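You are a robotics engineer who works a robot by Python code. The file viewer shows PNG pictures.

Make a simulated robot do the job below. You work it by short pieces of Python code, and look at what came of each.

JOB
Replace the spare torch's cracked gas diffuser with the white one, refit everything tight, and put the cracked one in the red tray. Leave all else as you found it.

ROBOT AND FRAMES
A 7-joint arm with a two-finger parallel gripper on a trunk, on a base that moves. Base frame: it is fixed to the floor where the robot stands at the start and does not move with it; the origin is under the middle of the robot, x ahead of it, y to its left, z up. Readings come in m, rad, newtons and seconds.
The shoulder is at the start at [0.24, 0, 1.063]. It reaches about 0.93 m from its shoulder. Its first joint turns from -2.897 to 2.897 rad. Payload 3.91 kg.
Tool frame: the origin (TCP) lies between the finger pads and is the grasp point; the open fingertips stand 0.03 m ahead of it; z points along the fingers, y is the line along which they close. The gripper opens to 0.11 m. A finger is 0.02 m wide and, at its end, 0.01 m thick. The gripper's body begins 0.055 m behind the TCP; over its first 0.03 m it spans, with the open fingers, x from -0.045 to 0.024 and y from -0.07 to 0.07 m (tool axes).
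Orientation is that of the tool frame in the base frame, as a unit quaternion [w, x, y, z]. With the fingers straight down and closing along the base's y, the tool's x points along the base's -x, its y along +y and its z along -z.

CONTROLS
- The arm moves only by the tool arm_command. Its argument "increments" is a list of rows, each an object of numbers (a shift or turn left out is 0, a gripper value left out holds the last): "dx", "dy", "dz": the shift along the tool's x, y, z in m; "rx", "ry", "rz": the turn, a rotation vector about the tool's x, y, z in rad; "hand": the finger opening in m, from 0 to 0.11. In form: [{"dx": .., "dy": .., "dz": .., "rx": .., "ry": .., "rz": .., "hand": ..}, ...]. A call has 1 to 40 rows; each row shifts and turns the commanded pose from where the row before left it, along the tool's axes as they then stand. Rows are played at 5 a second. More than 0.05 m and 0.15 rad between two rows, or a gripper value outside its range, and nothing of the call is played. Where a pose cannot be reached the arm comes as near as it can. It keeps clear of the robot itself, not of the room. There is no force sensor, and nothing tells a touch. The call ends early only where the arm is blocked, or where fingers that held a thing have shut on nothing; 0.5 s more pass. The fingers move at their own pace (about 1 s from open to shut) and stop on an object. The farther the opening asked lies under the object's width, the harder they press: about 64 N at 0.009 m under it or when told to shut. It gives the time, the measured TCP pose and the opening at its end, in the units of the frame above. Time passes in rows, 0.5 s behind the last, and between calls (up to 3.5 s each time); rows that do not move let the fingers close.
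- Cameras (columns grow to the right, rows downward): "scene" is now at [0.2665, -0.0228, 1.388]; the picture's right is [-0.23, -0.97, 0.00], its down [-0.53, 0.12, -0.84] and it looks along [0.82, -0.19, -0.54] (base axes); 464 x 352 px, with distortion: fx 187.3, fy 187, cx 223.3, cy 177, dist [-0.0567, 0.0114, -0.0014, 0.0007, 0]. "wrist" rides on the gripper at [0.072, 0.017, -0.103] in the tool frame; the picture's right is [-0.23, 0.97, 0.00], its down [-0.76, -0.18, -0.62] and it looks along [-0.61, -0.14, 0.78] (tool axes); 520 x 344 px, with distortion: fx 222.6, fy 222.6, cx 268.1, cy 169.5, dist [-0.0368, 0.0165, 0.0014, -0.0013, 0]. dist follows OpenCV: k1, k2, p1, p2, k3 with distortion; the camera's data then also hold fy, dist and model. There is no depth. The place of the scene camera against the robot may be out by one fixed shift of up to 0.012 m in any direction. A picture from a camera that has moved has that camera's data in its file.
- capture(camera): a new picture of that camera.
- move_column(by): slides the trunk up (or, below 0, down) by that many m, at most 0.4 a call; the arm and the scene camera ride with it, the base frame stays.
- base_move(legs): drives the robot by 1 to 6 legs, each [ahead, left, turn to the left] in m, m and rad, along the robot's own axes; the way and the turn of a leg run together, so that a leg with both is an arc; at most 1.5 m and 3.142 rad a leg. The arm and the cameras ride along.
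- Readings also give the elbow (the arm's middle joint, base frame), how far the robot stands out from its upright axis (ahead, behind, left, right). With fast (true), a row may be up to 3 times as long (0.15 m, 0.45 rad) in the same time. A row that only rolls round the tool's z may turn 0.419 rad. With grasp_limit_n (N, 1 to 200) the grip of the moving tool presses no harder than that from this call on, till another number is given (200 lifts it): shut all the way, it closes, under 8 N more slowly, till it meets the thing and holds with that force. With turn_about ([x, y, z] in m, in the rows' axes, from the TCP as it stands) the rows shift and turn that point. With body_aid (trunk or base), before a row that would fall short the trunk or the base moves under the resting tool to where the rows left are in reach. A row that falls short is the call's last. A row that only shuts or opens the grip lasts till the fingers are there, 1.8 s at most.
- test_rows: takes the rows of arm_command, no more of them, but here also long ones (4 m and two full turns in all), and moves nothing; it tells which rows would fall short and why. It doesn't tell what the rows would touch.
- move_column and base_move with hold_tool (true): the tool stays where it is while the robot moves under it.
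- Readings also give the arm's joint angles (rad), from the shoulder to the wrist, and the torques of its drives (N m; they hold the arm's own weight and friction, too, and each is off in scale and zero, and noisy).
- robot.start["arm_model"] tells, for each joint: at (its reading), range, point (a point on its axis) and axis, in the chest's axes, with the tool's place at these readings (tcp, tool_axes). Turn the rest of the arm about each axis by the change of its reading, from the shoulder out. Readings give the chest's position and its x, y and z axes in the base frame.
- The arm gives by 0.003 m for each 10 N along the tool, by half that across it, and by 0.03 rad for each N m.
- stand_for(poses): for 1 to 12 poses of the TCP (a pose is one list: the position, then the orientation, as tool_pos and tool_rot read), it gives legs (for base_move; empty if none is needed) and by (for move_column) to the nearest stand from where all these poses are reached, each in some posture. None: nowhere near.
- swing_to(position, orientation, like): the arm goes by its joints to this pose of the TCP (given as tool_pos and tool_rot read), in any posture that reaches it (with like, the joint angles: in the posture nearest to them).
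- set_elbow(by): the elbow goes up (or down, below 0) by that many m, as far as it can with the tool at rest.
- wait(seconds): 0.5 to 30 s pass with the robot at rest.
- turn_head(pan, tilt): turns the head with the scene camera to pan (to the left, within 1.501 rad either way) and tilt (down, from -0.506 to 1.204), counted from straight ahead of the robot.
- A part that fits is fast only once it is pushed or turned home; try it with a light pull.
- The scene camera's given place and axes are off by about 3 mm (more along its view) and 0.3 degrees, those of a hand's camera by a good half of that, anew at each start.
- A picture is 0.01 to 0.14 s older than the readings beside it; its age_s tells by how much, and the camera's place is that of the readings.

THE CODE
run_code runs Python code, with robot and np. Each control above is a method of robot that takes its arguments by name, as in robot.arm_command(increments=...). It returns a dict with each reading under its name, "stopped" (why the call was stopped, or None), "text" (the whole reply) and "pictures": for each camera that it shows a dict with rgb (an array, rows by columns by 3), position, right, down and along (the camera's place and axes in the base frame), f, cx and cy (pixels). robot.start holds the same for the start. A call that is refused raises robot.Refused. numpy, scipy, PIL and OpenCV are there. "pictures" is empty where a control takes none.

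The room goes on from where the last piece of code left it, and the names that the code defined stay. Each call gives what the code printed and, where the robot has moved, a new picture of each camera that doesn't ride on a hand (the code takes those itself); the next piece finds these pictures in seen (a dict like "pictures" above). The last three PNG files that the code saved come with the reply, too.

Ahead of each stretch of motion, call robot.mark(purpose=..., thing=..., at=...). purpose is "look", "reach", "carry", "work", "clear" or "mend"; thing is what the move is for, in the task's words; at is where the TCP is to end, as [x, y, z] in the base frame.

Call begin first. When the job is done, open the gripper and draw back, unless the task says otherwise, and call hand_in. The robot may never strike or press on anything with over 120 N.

Request:
begin()

```text
The code runs in /workdir/runs/start0.
clock: 0.0
tool_pos: [0.4799, 0.0386, 1.1145]
tool_rot: [0.0, 0.0, 1.0, 0.0]
finger_gap: 0.11
joint angles: [1.093, 1.838, -0.794, 2.316, -0.812, 1.894, -1.677]
joint torques: [-0.11, 10.39, 5.71, -4.38, -0.08, -0.12, -0.08]
elbow: [0.4186, -0.2908, 1.1833]
trunk travel left (down, up): [-0.578, 0.105]
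robot x, y, heading: [-0.003, 0.001, 0.001]
stands out: [0.525, 0.34, 0.34, 0.359]
chest position: [0.1401, 0.0005, 1.0632]
chest axes: [[1.0, 0.0, 0.0], [0.0, 1.0, 0.0], [0.0, 0.0, 1.0]]
head pan, tilt: [-0.232, 0.576]
at 0 s; pictures: scene
```

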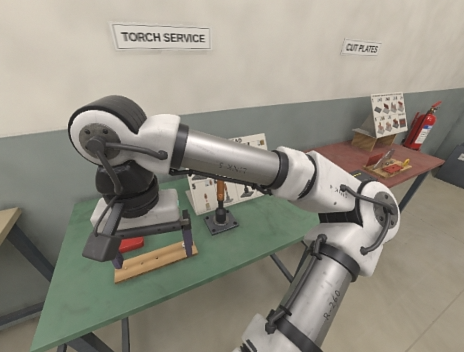

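```python
from PIL import Image
import json
print({k:(v if k!='pictures' else list(v.keys())) for k,v in robot.start.items()})
def save(p,name,s=3):
    im=Image.fromarray(np.asarray(p['rgb']).astype(np.uint8))
    im=im.resize((im.width*s,im.height*s),Image.LANCZOS); im.save(name)
a=robot.capture(camera='scene'); b=robot.capture(camera='wrist')
print({k:v for k,v in a['pictures']['scene'].items() if k!='rgb'})
print({k:v for k,v in b['pictures']['wrist'].items() if k!='rgb'})
save(a['pictures']['scene'],'s0.png'); save(b['pictures']['wrist'],'w0.png')
```

```text
{'stopped': None, 'text': 'clock: 0.0\ntool_pos: [0.4799, 0.0386, 1.1145]\ntool_rot: [0.0, 0.0, 1.0, 0.0]\nfinger_gap: 0.11\njoint angles: [1.093, 1.838, -0.794, 2.316, -0.812, 1.894, -1.677]\njoint torques: [-0.11, 10.39, 5.71, -4.38, -0.08, -0.12, -0.08]\nelbow: [0.4186, -0.2908, 1.1833]\ntrunk travel left (down, up): [-0.578, 0.105]\nrobot x, y, heading: [-0.003, 0.001, 0.001]\nstands out: [0.525, 0.34, 0.34, 0.359]\nchest position: [0.1401, 0.0005, 1.0632]\nchest axes: [[1.0, 0.0, 0.0], [0.0, 1.0, 0.0], [0.0, 0.0, 1.0]]\nhead pan, tilt: [-0.232, 0.576]', 'clock': 0.0, 'tool_pos': [0.4799, 0.0386, 1.1145], 'tool_rot': [0.0, 0.0, 1.0, 0.0], 'finger_gap': 0.11, 'joint angles': [1.093, 1.838, -0.794, 2.316, -0.812, 1.894, -1.677], 'joint torques': [-0.11, 10.39, 5.71, -4.38, -0.08, -0.12, -0.08], 'elbow': [0.4186, -0.2908, 1.1833], 'trunk travel left (down, up)': [-0.578, 0.105], 'robot x, y, heading': [-0.003, 0.001, 0.001], 'stands out': [0.525, 0.34, 0.34, 0.359], 'chest position': [0.1401, 0.0005, 1.0632], 'chest axes': [[1.0, 0.0, 0.0], [0.0, 1.0, 0.0], [0.0, 0.0, 1.0]], 'head pan, tilt': [-0.232, 0.576], 'pictures': ['scene', 'wrist'], 'arm_model': {'at': [1.09223, 1.83836, -0.79325, 2.3164, -0.81105, 1.89403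, -1.67726], 'range': [[-2.86234, 2.86234], [-1.15192, 2.16421], [-2.56563, 2.56563], [0.03491, 2.56563], [-2.86234, 2.86234], [-2.00713, 2.00713], [-3.00197, 3.00197]], 'point': [[0.1, 0.0, 0.1], [0.1, 0.0, 0.0], [0.148, -0.0925, 0.0286], [0.2792, -0.2908, 0.1191], [0.3154, -0.1926, 0.1787], [0.3401, 0.0382, 0.2565], [0.3401, 0.0382, 0.1865]], 'axis': [[0.0, 0.0, -1.0], [-0.8877, -0.4605, 0.0], [0.4441, -0.8561, 0.2644], [-0.7095, -0.1558, 0.6873], [0.1008, 0.9428, 0.3177], [-0.9943, 0.1063, -0.0001], [0.0001, -0.0001, -1.0]], 'slides': [False, False, False, False, False, False, False], 'tcp': [0.3401, 0.0382, 0.0515], 'tool_axes': [[-1.0, 0.0, -0.0001], [0.0, 1.0, -0.0001], [0.0001, -0.0001, -1.0]]}}
{'position': array([ 0.2665, -0.0228,  1.388 ]), 'right': array([-0.2294, -0.9733,  0.    ]), 'down': array([-0.5295,  0.1248, -0.8391]), 'along': array([ 0.8167, -0.1925, -0.544 ]), 'f': 187.3, 'cx': 223.3, 'cy': 177.0, 'fy': 187.0, 'dist': array([-0.0567,  0.0114, -0.0014,  0.0007,  0.    ]), 'model': 'radial', 'age_s': 0.029}
{'position': array([0.4068, 0.0535, 1.2162]), 'right': array([2.271e-01, 9.738e-01, 8.000e-04]), 'down': array([ 0.7629, -0.1785,  0.6213]), 'along': array([ 0.6052, -0.1406, -0.7836]), 'f': 222.6, 'cx': 268.1, 'cy': 169.5, 'fy': 222.6, 'dist': array([-0.0368,  0.0165,  0.0014, -0.0013,  0.    ]), 'model': 'radial', 'age_s': 0.028}
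at 0 s; pictures: s0.png, w0.png
```

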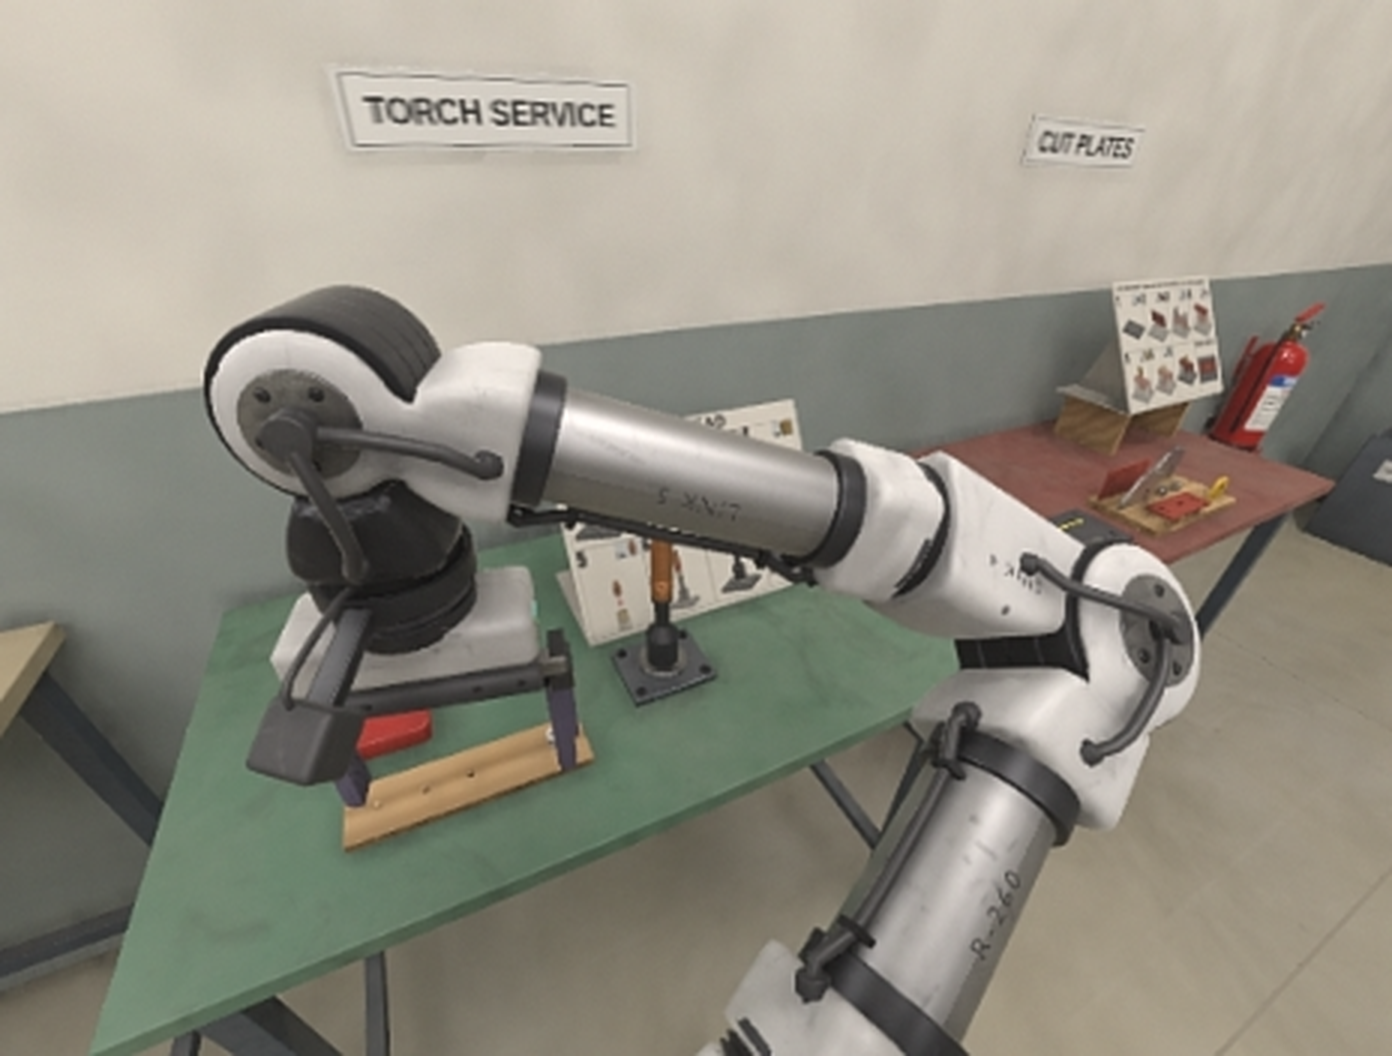

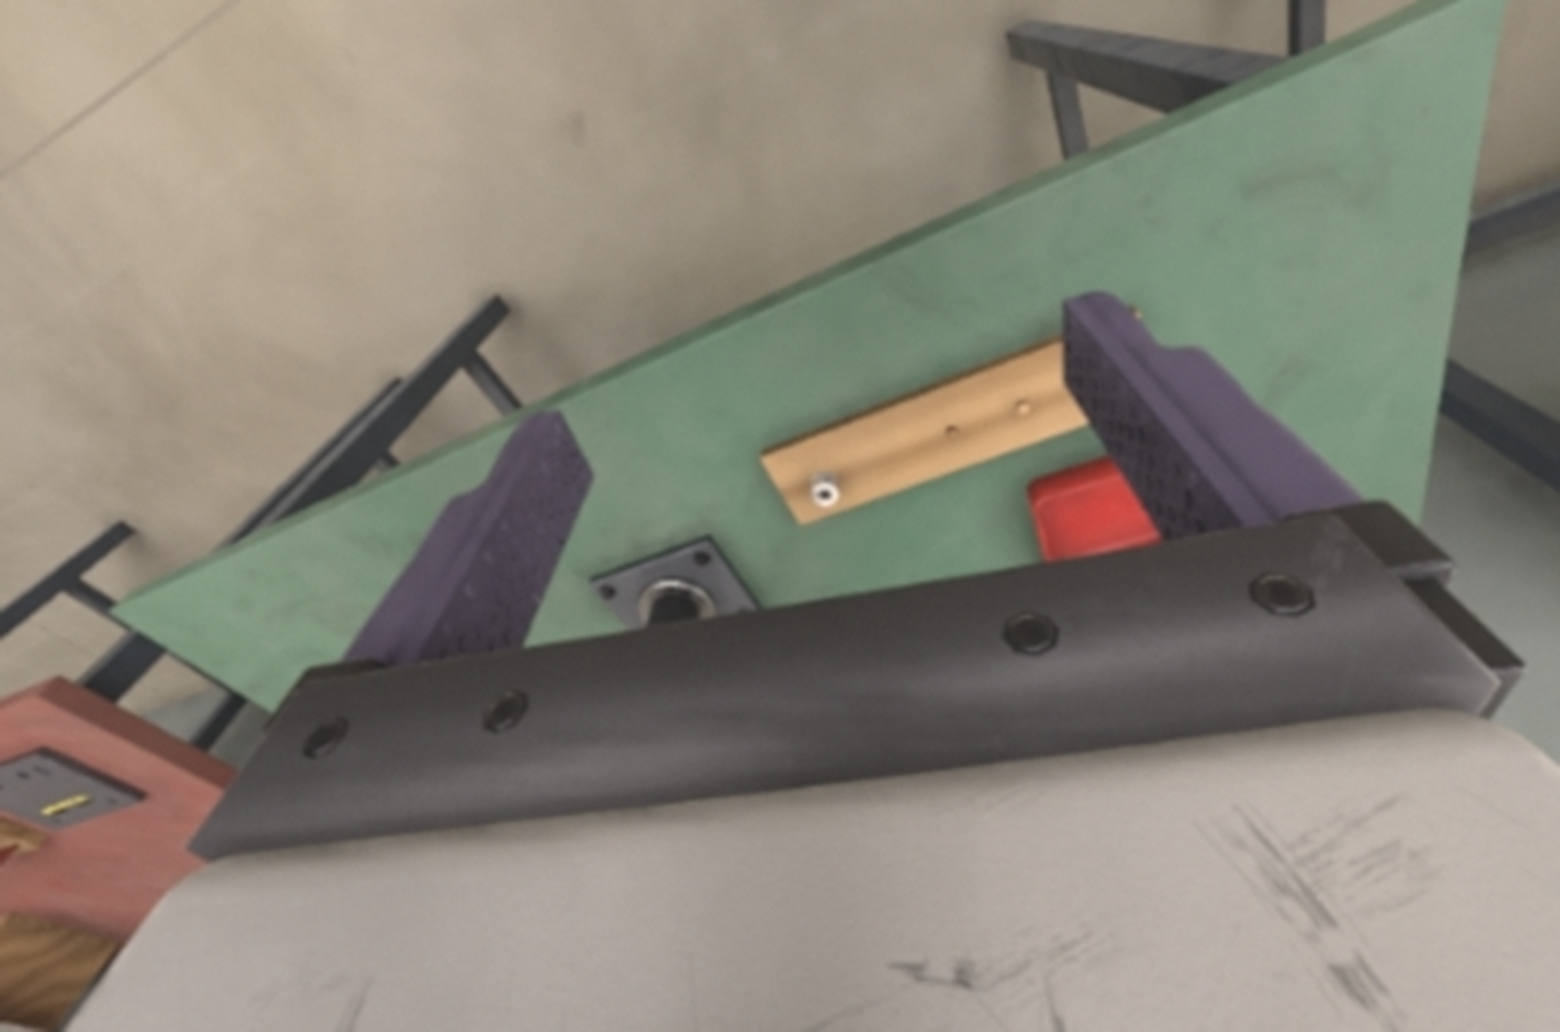

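```python
import cv2
from scipy.spatial.transform import Rotation as R
def K(p): return np.array([[p['f'],0,p['cx']],[0,p.get('fy',p['f']),p['cy']],[0,0,1.]])
def Rc(p): return np.stack([p['right'],p['down'],p['along']],1)
def ray(p,u,v):
    x=cv2.undistortPoints(np.array([[[u,v]]],float),K(p),np.array(p['dist'],float))[0,0]
    d=Rc(p)@np.array([x[0],x[1],1]); return np.array(p['position'],float),d/np.linalg.norm(d)
def proj(p,X):
    X=np.atleast_2d(np.array(X,float)); Y=(X-p['position'])@Rc(p)
    return cv2.projectPoints(Y,np.zeros(3),np.zeros(3),K(p),np.array(p['dist'],float))[0][:,0]
def tri(*obs):
    A=np.zeros((3,3));b=np.zeros(3);rs=[]
    for p,u,v in obs:
        o,d=ray(p,u,v);M=np.eye(3)-np.outer(d,d);A+=M;b+=M@o;rs.append((o,M))
    X=np.linalg.solve(A,b);return X,[round(float(np.linalg.norm(M@(X-o))),4) for o,M in rs]
def onz(p,u,v,z):
    o,d=ray(p,u,v);return o+d*(z-o[2])/d[2]
def crop(p,name,u0,v0,u1,v1,s=8):
    im=Image.fromarray(np.asarray(p['rgb']).astype(np.uint8)).crop((u0,v0,u1,v1))
    im.resize((im.width*s,im.height*s),Image.BICUBIC).save(name)
def up(u,v,s=3,u0=0,v0=0): return (u0+(u+.5)/s-.5, v0+(v+.5)/s-.5)
np.set_printoptions(precision=4,suppress=True)
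S0=a['pictures']['scene'];W0=b['pictures']['wrist']
print('white',tri((S0,*up(550,733)),(W0,*up(824,493))))
print('rack near right',tri((S0,*up(594,757)),(W0,*up(762,457))))
print('base near left',tri((S0,*up(636,702)),(W0,*up(710,538))))
print('base near right',tri((S0,*up(717,672)),(W0,*up(591,580))))
print('table near left',tri((S0,*up(92,1048)),(W0,*up(1503,-10))))
print('rack near left',tri((S0,*up(344,846)),(W0,*up(1138,313))))
crop(S0,'c.png',160,120,300,260,8)
```

```text
white (array([0.6262, 0.0129, 0.9283]), [0.0048, 0.0048])
rack near right (array([ 0.6281, -0.0257,  0.8762]), [0.0041, 0.0041])
base near left (array([ 0.6981, -0.0831,  0.8622]), [0.0065, 0.0065])
base near right (array([ 0.7325, -0.1936,  0.847 ]), [0.0082, 0.0082])
table near left (array([0.4834, 0.3804, 0.8273]), [0.0081, 0.0081])
rack near left (array([0.5389, 0.1683, 0.9546]), [0.0054, 0.0054])
at 0 s; pictures: c.png
```

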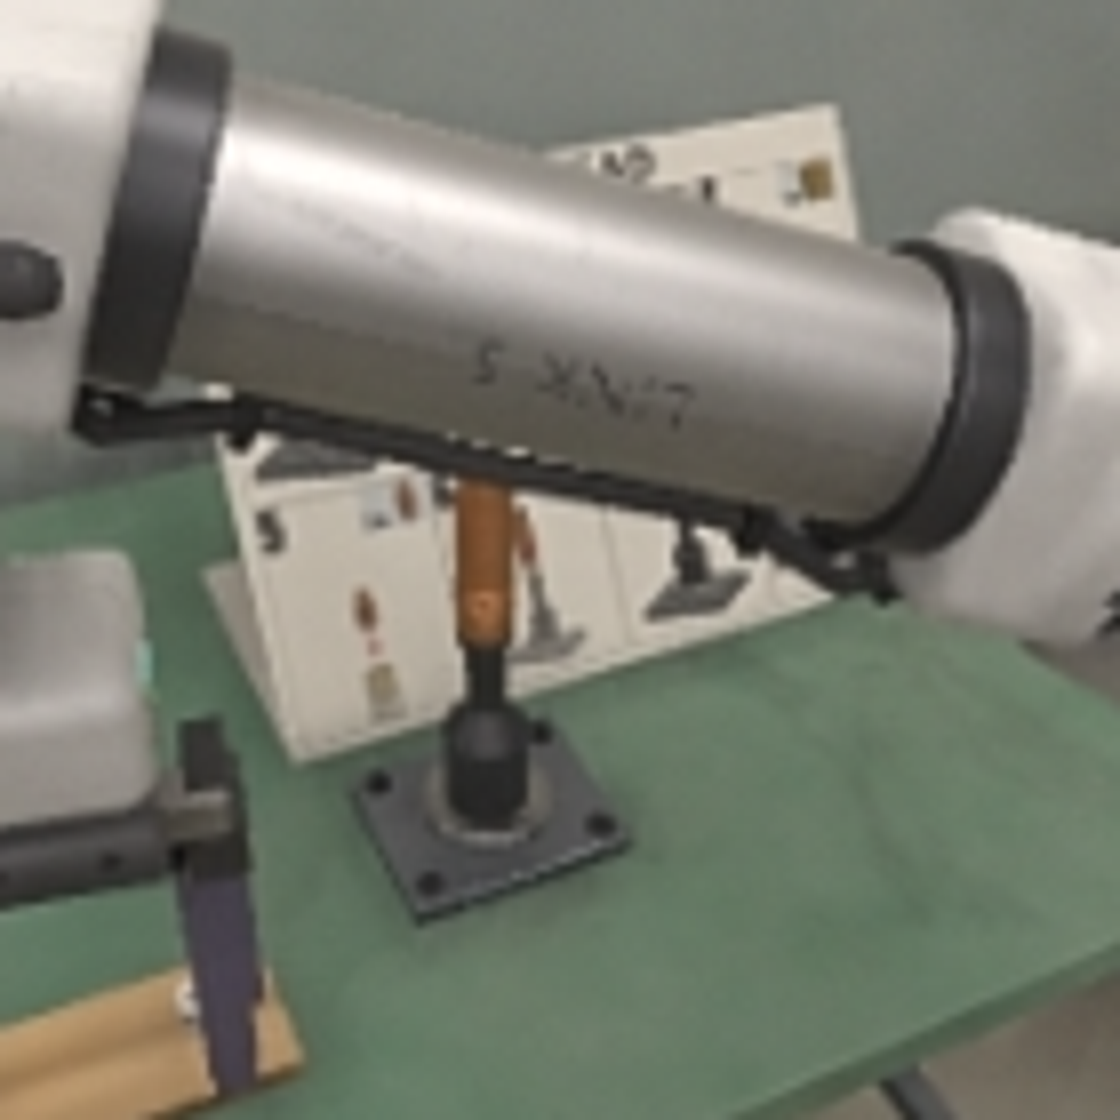

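```python
def q2R(q): return R.from_quat([q[1],q[2],q[3],q[0]])
def R2q(r): q=r.as_quat(); return [float(q[3]),float(q[0]),float(q[1]),float(q[2])]
class St: pass
st=St(); st.p=np.array(robot.start['tool_pos']); st.r=q2R(robot.start['tool_rot']); st.h=0.11; st.last=robot.start
def frame(z,xh):
    z=np.array(z,float);z/=np.linalg.norm(z);x=np.array(xh,float);x-=z*(x@z);x/=np.linalg.norm(x)
    return R.from_matrix(np.stack([x,np.cross(z,x),z],1))
def poses2rows(poses,p0=None,r0=None):
    p=st.p if p0 is None else p0; r=st.r if r0 is None else r0; rows=[]
    for P,Q,h in poses:
        d=r.inv().apply(P-p); w=(r.inv()*Q).as_rotvec()
        row=dict(dx=float(d[0]),dy=float(d[1]),dz=float(d[2]),rx=float(w[0]),ry=float(w[1]),rz=float(w[2]))
        if h is not None: row['hand']=float(h)
        rows.append(row);p=P;r=Q
    return rows
def seg(p0,r0,p1,r1,h=None,step=0.035,rstep=0.12,ease=True,nmin=1):
    p0=np.array(p0,float);p1=np.array(p1,float);w=(r0.inv()*r1).as_rotvec()
    L=max(np.linalg.norm(p1-p0)/step,np.linalg.norm(w)/rstep)
    n=max(nmin,int(np.ceil(L-1e-6)))
    ws=np.ones(n)
    if ease and n>=3: ws=np.r_[0.5,np.ones(n-1),0.5]
    s=np.cumsum(ws)/ws.sum()
    return [(p0+(p1-p0)*t,r0*R.from_rotvec(w*t),h) for t in s]
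def show(o):
    print('t',o['clock'],'stopped',o['stopped'],'pos',o['tool_pos'],'rot',o['tool_rot'],'gap',o['finger_gap'])
    print('  q',o['joint angles'],'tau',o['joint torques'],'chest',o['chest position'])
    print('  err(tool mm)',st.r.inv().apply(np.array(o['tool_pos'])-st.p)*1000,'rot err',(st.r.inv()*q2R(o['tool_rot'])).as_rotvec())
def play(poses,**kw):
    rows=poses2rows(poses); assert len(rows)<=40,len(rows)
    o=robot.arm_command(increments=rows,**kw)
    st.p,st.r=poses[-1][0],poses[-1][1]; st.last=o; show(o)
    if o['stopped']: print(o['text'])
    return o
def cap(c): return robot.capture(camera=c)['pictures'][c]
for n,uv in dict(cardBL=(197.5,215),torchbase=(220.7,221),cardBR=(268,194)).items(): print(n,onz(S0,*uv,0.85))
yaw=np.radians(25);pit=np.radians(50)
z=np.array([np.cos(pit)*np.cos(yaw),np.cos(pit)*np.sin(yaw),-np.sin(pit)])
R1=frame(z,[0,0,-1]);P1=np.array([0.63,-0.28,1.13])
def fakecam(P,Q):
    c=dict(W0);c['position']=P+Q.apply([0.072,0.017,-0.103])
    r0=q2R(robot.start['tool_rot'])
    for k in('right','down','along'): c[k]=Q.apply(r0.inv().apply(W0[k]))
    return c
c=fakecam(P1,R1);print(c['position'])
print(proj(c,[onz(S0,197.5,215,.85),onz(S0,268,194,.85),onz(S0,264,133,1.05),onz(S0,220.7,221,.85),onz(S0,220.7,175,1.1)]))
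ps=seg(st.p,st.r,P1,R1)
print(len(ps),robot.test_rows(increments=poses2rows(ps))['text'])
```

```text
cardBL [ 0.8233 -0.0471  0.85  ]
torchbase [ 0.7701 -0.1311  0.85  ]
cardBR [ 0.8849 -0.3818  0.85  ]
[ 0.5128 -0.3159  1.1626]
[[334.9604  43.333 ]
 [155.2209  55.5016]
 [151.6578 190.533 ]
 [307.782   14.2741]
 [378.9772 144.6373]]
12 would fall short: row 10, 11, 12 (row 10: joint 6, 7 at its end (1 is at the shoulder); short by 0.008 m and 0.017 rad; another posture of the arm reaches the last pose; with body_aid the robot looks for a place from which the rows are in reach)
at 0 s; pictures: scene
```

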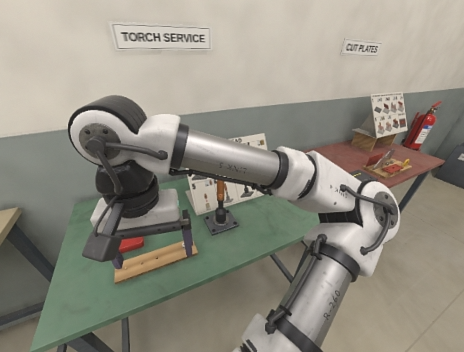

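```python
AM=robot.start['arm_model'];Aat=np.array(AM['at']);Apt=np.array(AM['point']);Aax=np.array(AM['axis']);Aax/=np.linalg.norm(Aax,axis=1)[:,None];Arg=np.array(AM['range'])
def fk(q,chest=None):
    chest=np.array(st.last['chest position']) if chest is None else np.array(chest)
    C=np.array(st.last['chest axes']).T
    Rm=C.copy();t=chest.copy();pts=[];axs=[]
    for i in range(7):
        pts.append(Rm@Apt[i]+t);axs.append(Rm@Aax[i])
        Ri=R.from_rotvec(Aax[i]*(q[i]-Aat[i])).as_matrix()
        t=t+Rm@(Apt[i]-Ri@Apt[i]);Rm=Rm@Ri
    return Rm@np.array(AM['tcp'])+t,R.from_matrix(Rm@np.array(AM['tool_axes']).T),np.array(pts),np.array(axs)
def ik(P,Q,q0,chest=None,it=60):
    q=np.array(q0,float)
    for _ in range(it):
        p,r,pts,axs=fk(q,chest);e=np.r_[P-p,(Q*r.inv()).as_rotvec()*0.3]
        if np.linalg.norm(e)<1e-5:break
        J=np.vstack([np.cross(axs,p-pts).T,axs.T*0.3])
        dq=J.T@np.linalg.solve(J@J.T+1e-4*np.eye(6),e);q=np.clip(q+dq*min(1,0.3/np.abs(dq).max()),Arg[:,0],Arg[:,1])
    return q,np.linalg.norm(e)
def simq(ps,q=None,chest=None):
    q=np.array(st.last['joint angles']) if q is None else q
    for P,Q,h in ps: q,e=ik(P,Q,q,chest)
    return q,e
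print(fk(robot.start['joint angles'])[0])
for P1,yaw,pit in [((0.64,-0.26,1.13),0,50),((0.66,-0.25,1.11),0,45),((0.66,-0.27,1.11),10,45),((0.62,-0.22,1.09),0,40)]:
    yaw=np.radians(yaw);pit=np.radians(pit);P1=np.array(P1)
    z=np.array([np.cos(pit)*np.cos(yaw),np.cos(pit)*np.sin(yaw),-np.sin(pit)]);R1=frame(z,[0,0,-1])
    ps=seg(st.p,st.r,P1,R1);q,e=simq(ps);print(P1,q,e)
    p,r,pts,_=fk(q);print(pts[[3,5]],proj(S0,np.vstack([pts[3:],p])).round())
    c=fakecam(P1,R1)
    print(c['position'],proj(c,[onz(S0,197.5,215,.85),onz(S0,268,194,.85),onz(S0,264,133,1.05),onz(S0,220.7,221,.85),onz(S0,220.7,175,1.1)]).round().tolist())
    print(robot.test_rows(increments=poses2rows(ps))['text'])
```

```text
[0.4805 0.0385 1.1146]
[ 0.64 -0.26  1.13] [ 1.4756  1.3443 -0.7094  2.0443 -1.718   1.8021 -2.7776] 6.997609654998043e-07
[[ 0.2969 -0.3525  1.0085]
 [ 0.5082 -0.26    1.287 ]] [[410. 331.]
 [392. 260.]
 [331. 132.]
 [307. 151.]
 [278. 173.]]
[ 0.5186 -0.243   1.1626] [[397.0, -13.0], [209.0, 65.0], [231.0, 184.0], [347.0, -34.0], [441.0, 113.0]]
every row is in reach
[ 0.66 -0.25  1.11] [ 1.4615  1.2623 -0.7437  2.1034 -1.8233  1.7198 -2.7763] 8.307871890979461e-07
[[ 0.3021 -0.3457  0.9787]
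 [ 0.515  -0.25    1.255 ]] [[394. 335.]
 [376. 268.]
 [318. 149.]
 [297. 161.]
 [271. 176.]]
[ 0.5363 -0.233   1.1319] [[403.0, -39.0], [194.0, 51.0], [224.0, 176.0], [347.0, -65.0], [449.0, 123.0]]
every row is in reach
[ 0.66 -0.27  1.11] [ 1.4757  1.2443 -0.7167  2.0003 -1.7071  1.6936 -3.002 ] 0.003539210327299473
[[ 0.2964 -0.3453  0.973 ]
 [ 0.5173 -0.2952  1.255 ]] [[395. 340.]
 [383. 271.]
 [339. 146.]
 [312. 159.]
 [277. 175.]]
[ 0.5352 -0.2747  1.1319] [[384.0, -12.0], [178.0, 46.0], [198.0, 179.0], [342.0, -44.0], [441.0, 130.0]]
every row is in reach
[ 0.62 -0.22  1.09] [ 1.5312  1.1311 -0.726   2.3229 -1.8541  1.7163 -2.7203] 1.1494134995640614e-06
[[ 0.2769 -0.3353  0.9339]
 [ 0.463  -0.22    1.2218]] [[390. 362.]
 [374. 299.]
 [317. 184.]
 [293. 187.]
 [266. 192.]]
[ 0.4948 -0.203   1.1011] [[376.0, -18.0], [184.0, 60.0], [217.0, 170.0], [321.0, -34.0], [390.0, 156.0]]
every row is in reach
at 0 s; pictures: scene
```

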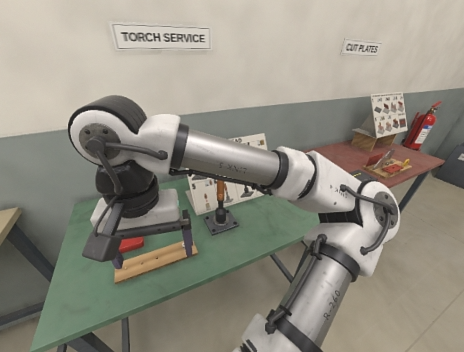

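```python
yaw=np.radians(3);pit=np.radians(54);P1=np.array([0.635,-0.245,1.125])
z=np.array([np.cos(pit)*np.cos(yaw),np.cos(pit)*np.sin(yaw),-np.sin(pit)]);R1=frame(z,[0,0,-1])
robot.mark(purpose='look',thing='torch and its instruction card',at=P1.tolist())
o=play(seg(st.p,st.r,P1,R1))
S1=cap('scene');W1=cap('wrist')
def saver(p,name,s=3):
    im=Image.fromarray(np.asarray(p['rgb']).astype(np.uint8)).rotate(180)
    im.resize((im.width*s,im.height*s),Image.LANCZOS).save(name)
save(S1,'s1.png');saver(W1,'w1r.png')
```

```text
t 2.7 stopped None pos [0.6354, -0.2461, 1.1235] rot [0.308, -0.025, 0.951, 0.007] gap 0.11
  q [1.644, 1.562, -0.908, 2.037, -1.494, 1.574, -2.782] tau [0.38, 13.98, 8.08, -1.25, -0.42, -0.8, -0.05] chest [0.1401, 0.0006, 1.0628]
  err(tool mm) [ 0.6051 -1.1194  1.4145] rot err [ 0.002   0.002  -0.0008]
at 3 s; pictures: scene, s1.png, w1r.png
```

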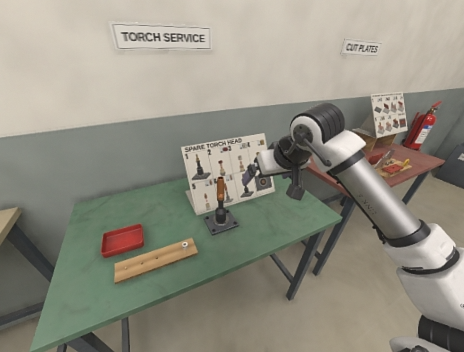

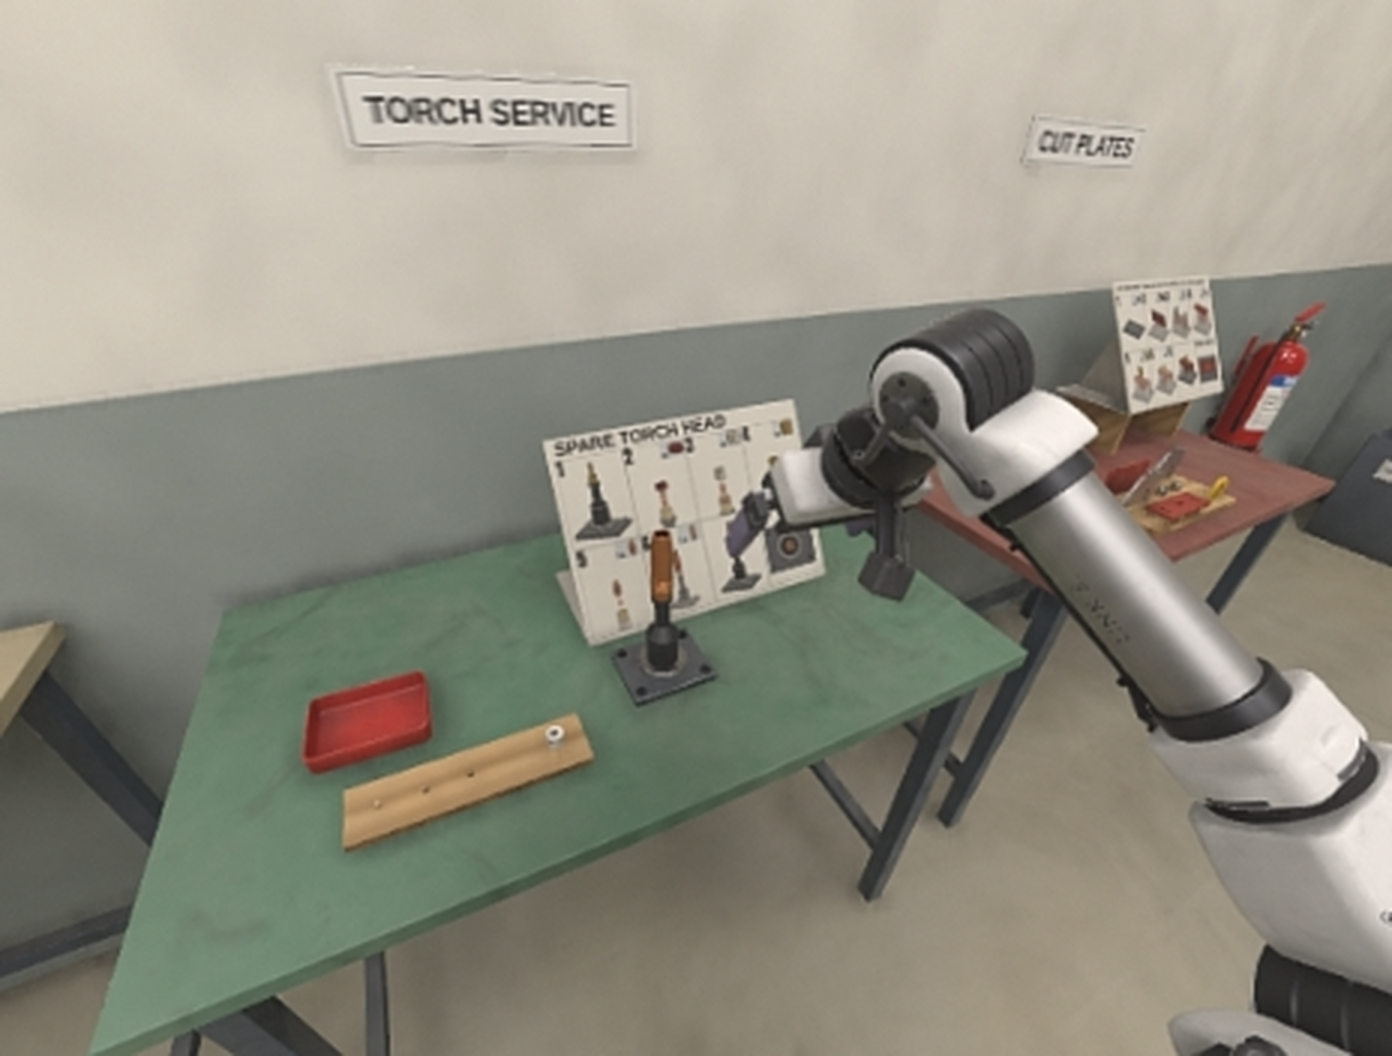

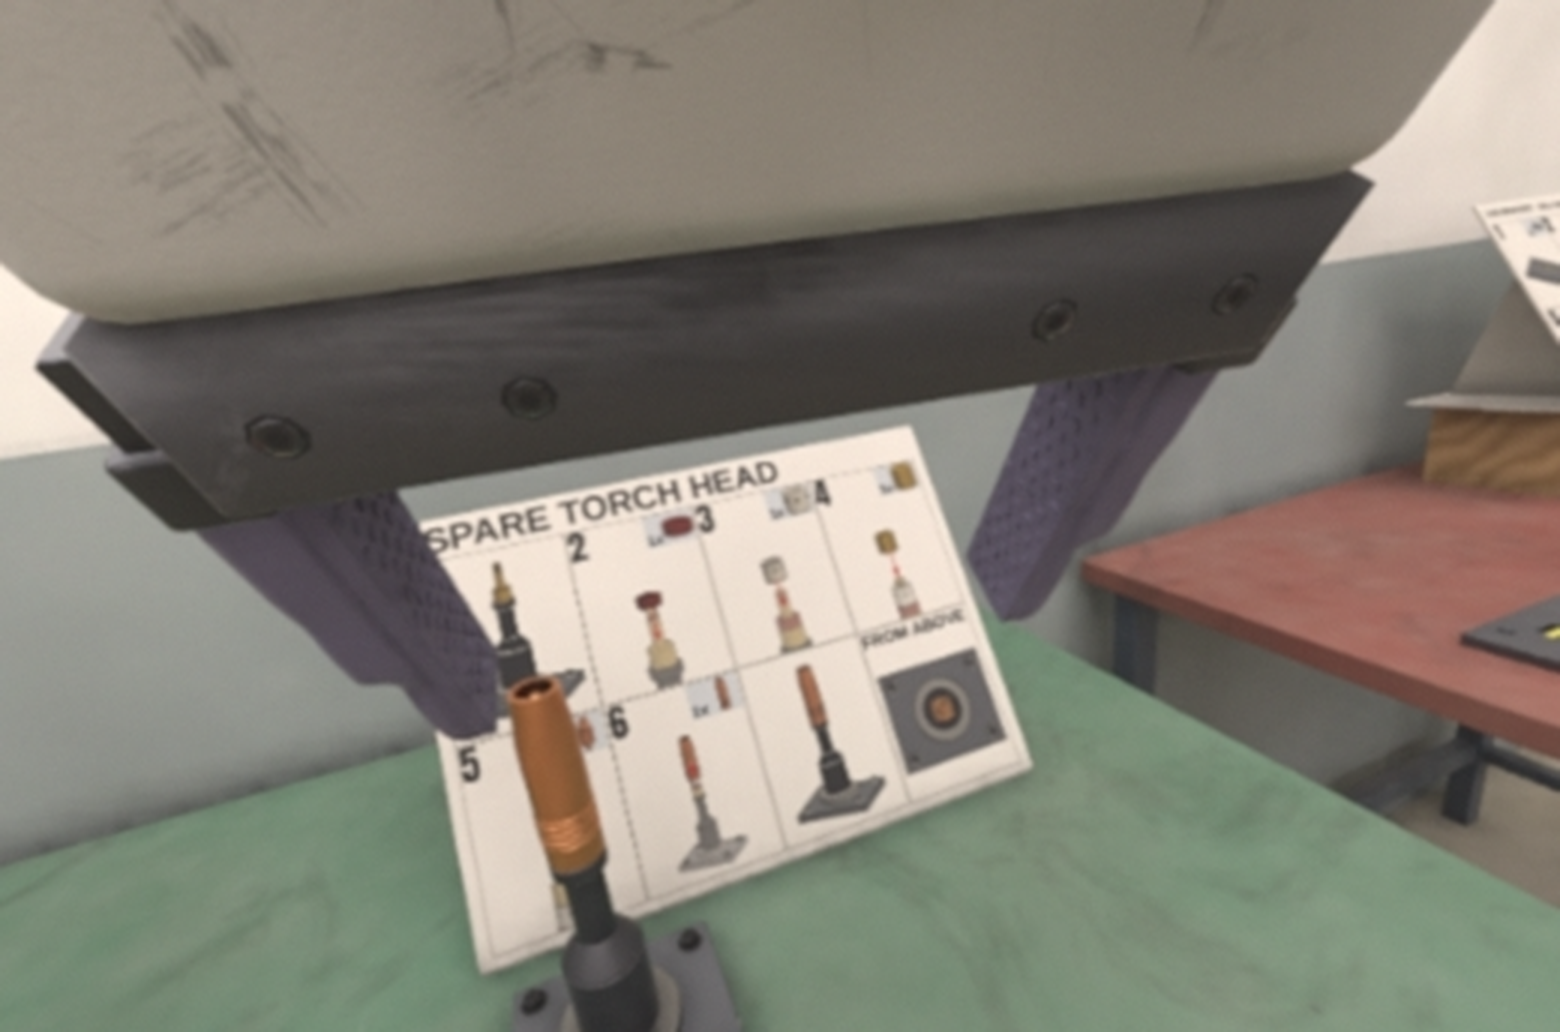

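```python
def upr(u,v,s=3,u0=0,v0=0):
    x,y=up(u,v,s,u0,v0);return (519-x,343-y)
def cropr(p,name,u0,v0,u1,v1,s=8):
    im=Image.fromarray(np.asarray(p['rgb']).astype(np.uint8)).rotate(180).crop((u0,v0,u1,v1))
    im.resize((im.width*s,im.height*s),Image.BICUBIC).save(name)
cropr(W1,'c1.png',140,135,330,245,8);cropr(W1,'c2.png',150,210,350,344,7)
crop(S1,'c3.png',175,125,285,245,10)
print('top',tri((S1,*up(661,535)),(W1,*upr(533,688))))
print('bolt far R',tri((S1,*up(683,634)),(W1,*upr(689,938))))
print('bolt far L',tri((S1,*up(621,653)),(W1,*upr(533,1000))))
print('card BL',tri((S1,*up(591,644)),(W1,*upr(481,973))))
print('card BR',tri((S1,*up(826,574)),(W1,*upr(1032,767))))
print('card TR',tri((S1,*up(793,400)),(W1,*upr(909,426))))
print('noz bottom',tri((S1,*up(662,594)),(W1,*upr(578,858))))
```

```text
top (array([ 0.8327, -0.1434,  1.0063]), [0.0015, 0.0015])
bolt far R (array([ 0.8763, -0.1874,  0.7855]), [0.0058, 0.0058])
bolt far L (array([ 0.8525, -0.0882,  0.7895]), [0.0068, 0.0068])
card BL (array([ 0.8841, -0.0474,  0.7861]), [0.0071, 0.0071])
card BR (array([ 1.1349, -0.5756,  0.6432]), [0.004, 0.004])
card TR (array([ 1.1403, -0.4535,  1.0513]), [0.0056, 0.0056])
noz bottom (array([ 0.8309, -0.1447,  0.9069]), [0.0069, 0.0069])
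at 3 s; pictures: c1.png, c2.png, c3.png
```

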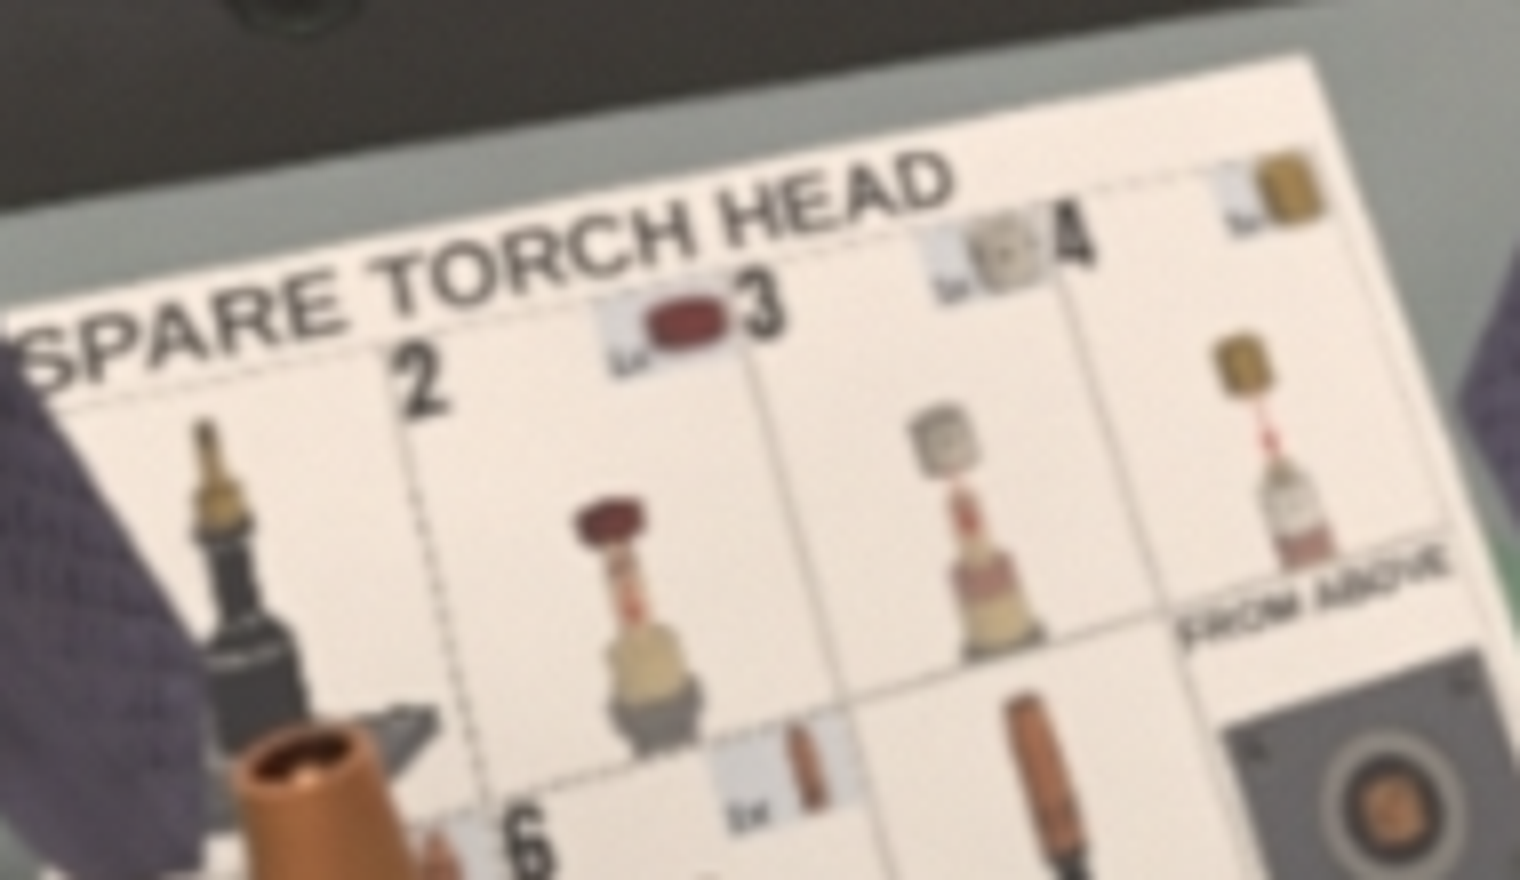

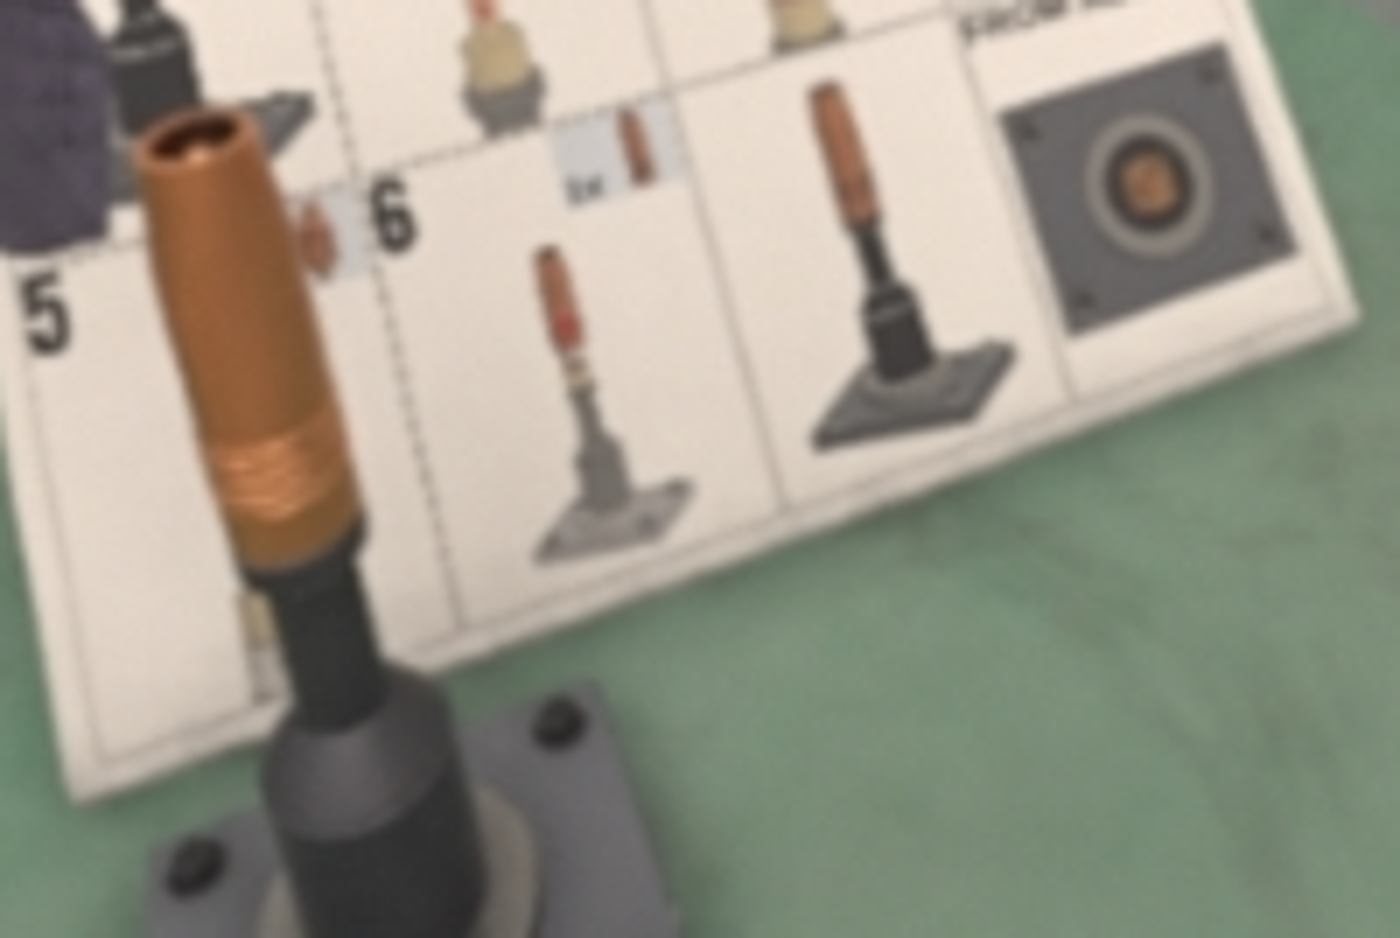

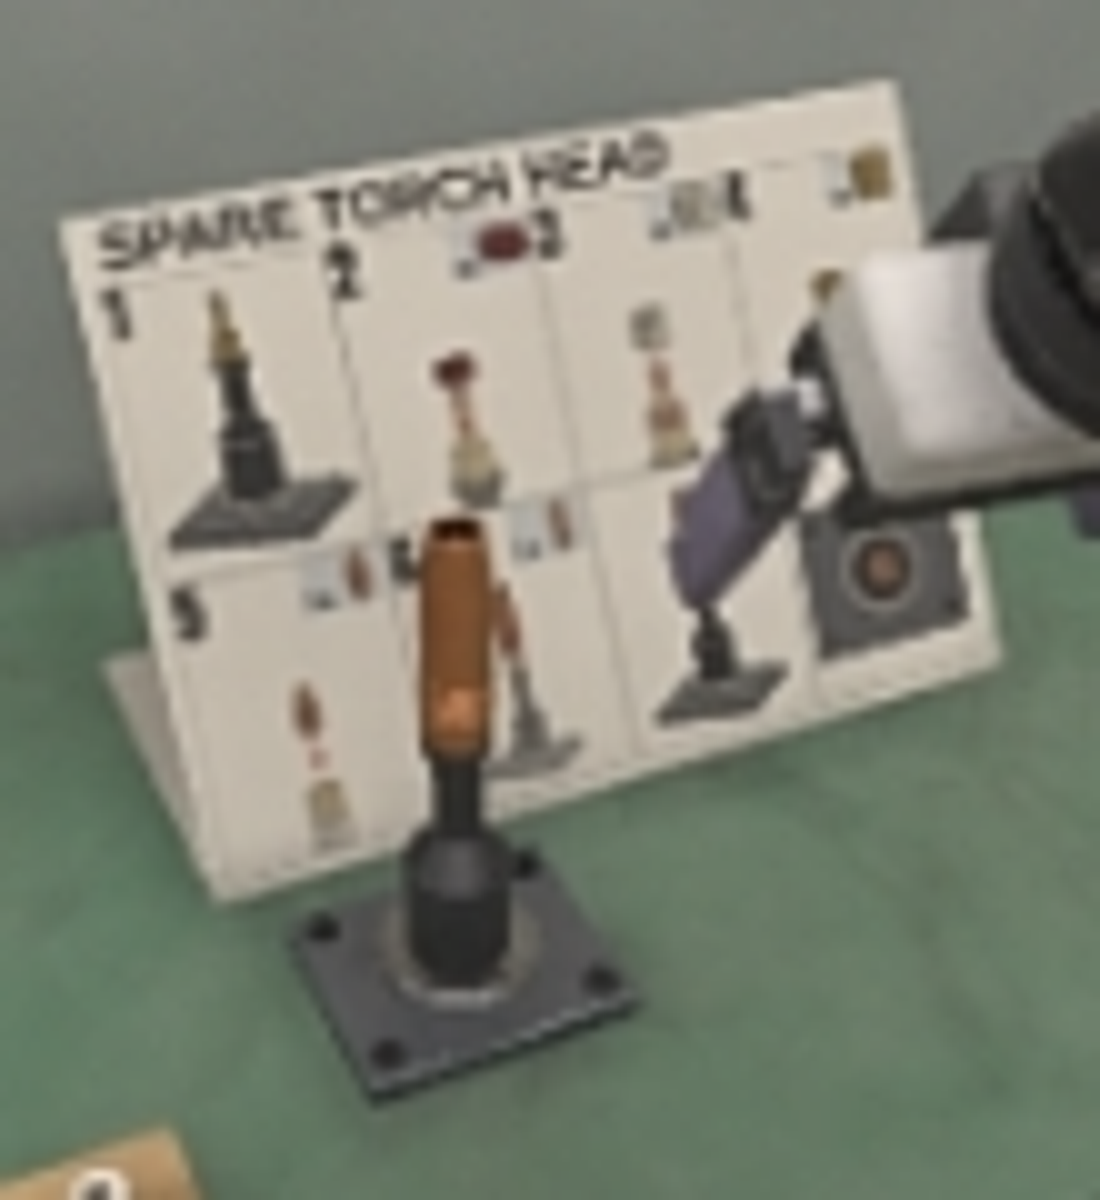

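```python
crop(W0,'c1.png',185,100,385,215,8)
crop(S1,'c2.png',95,200,245,290,10)
```

```text
at 3 s; pictures: c1.png, c2.png
```

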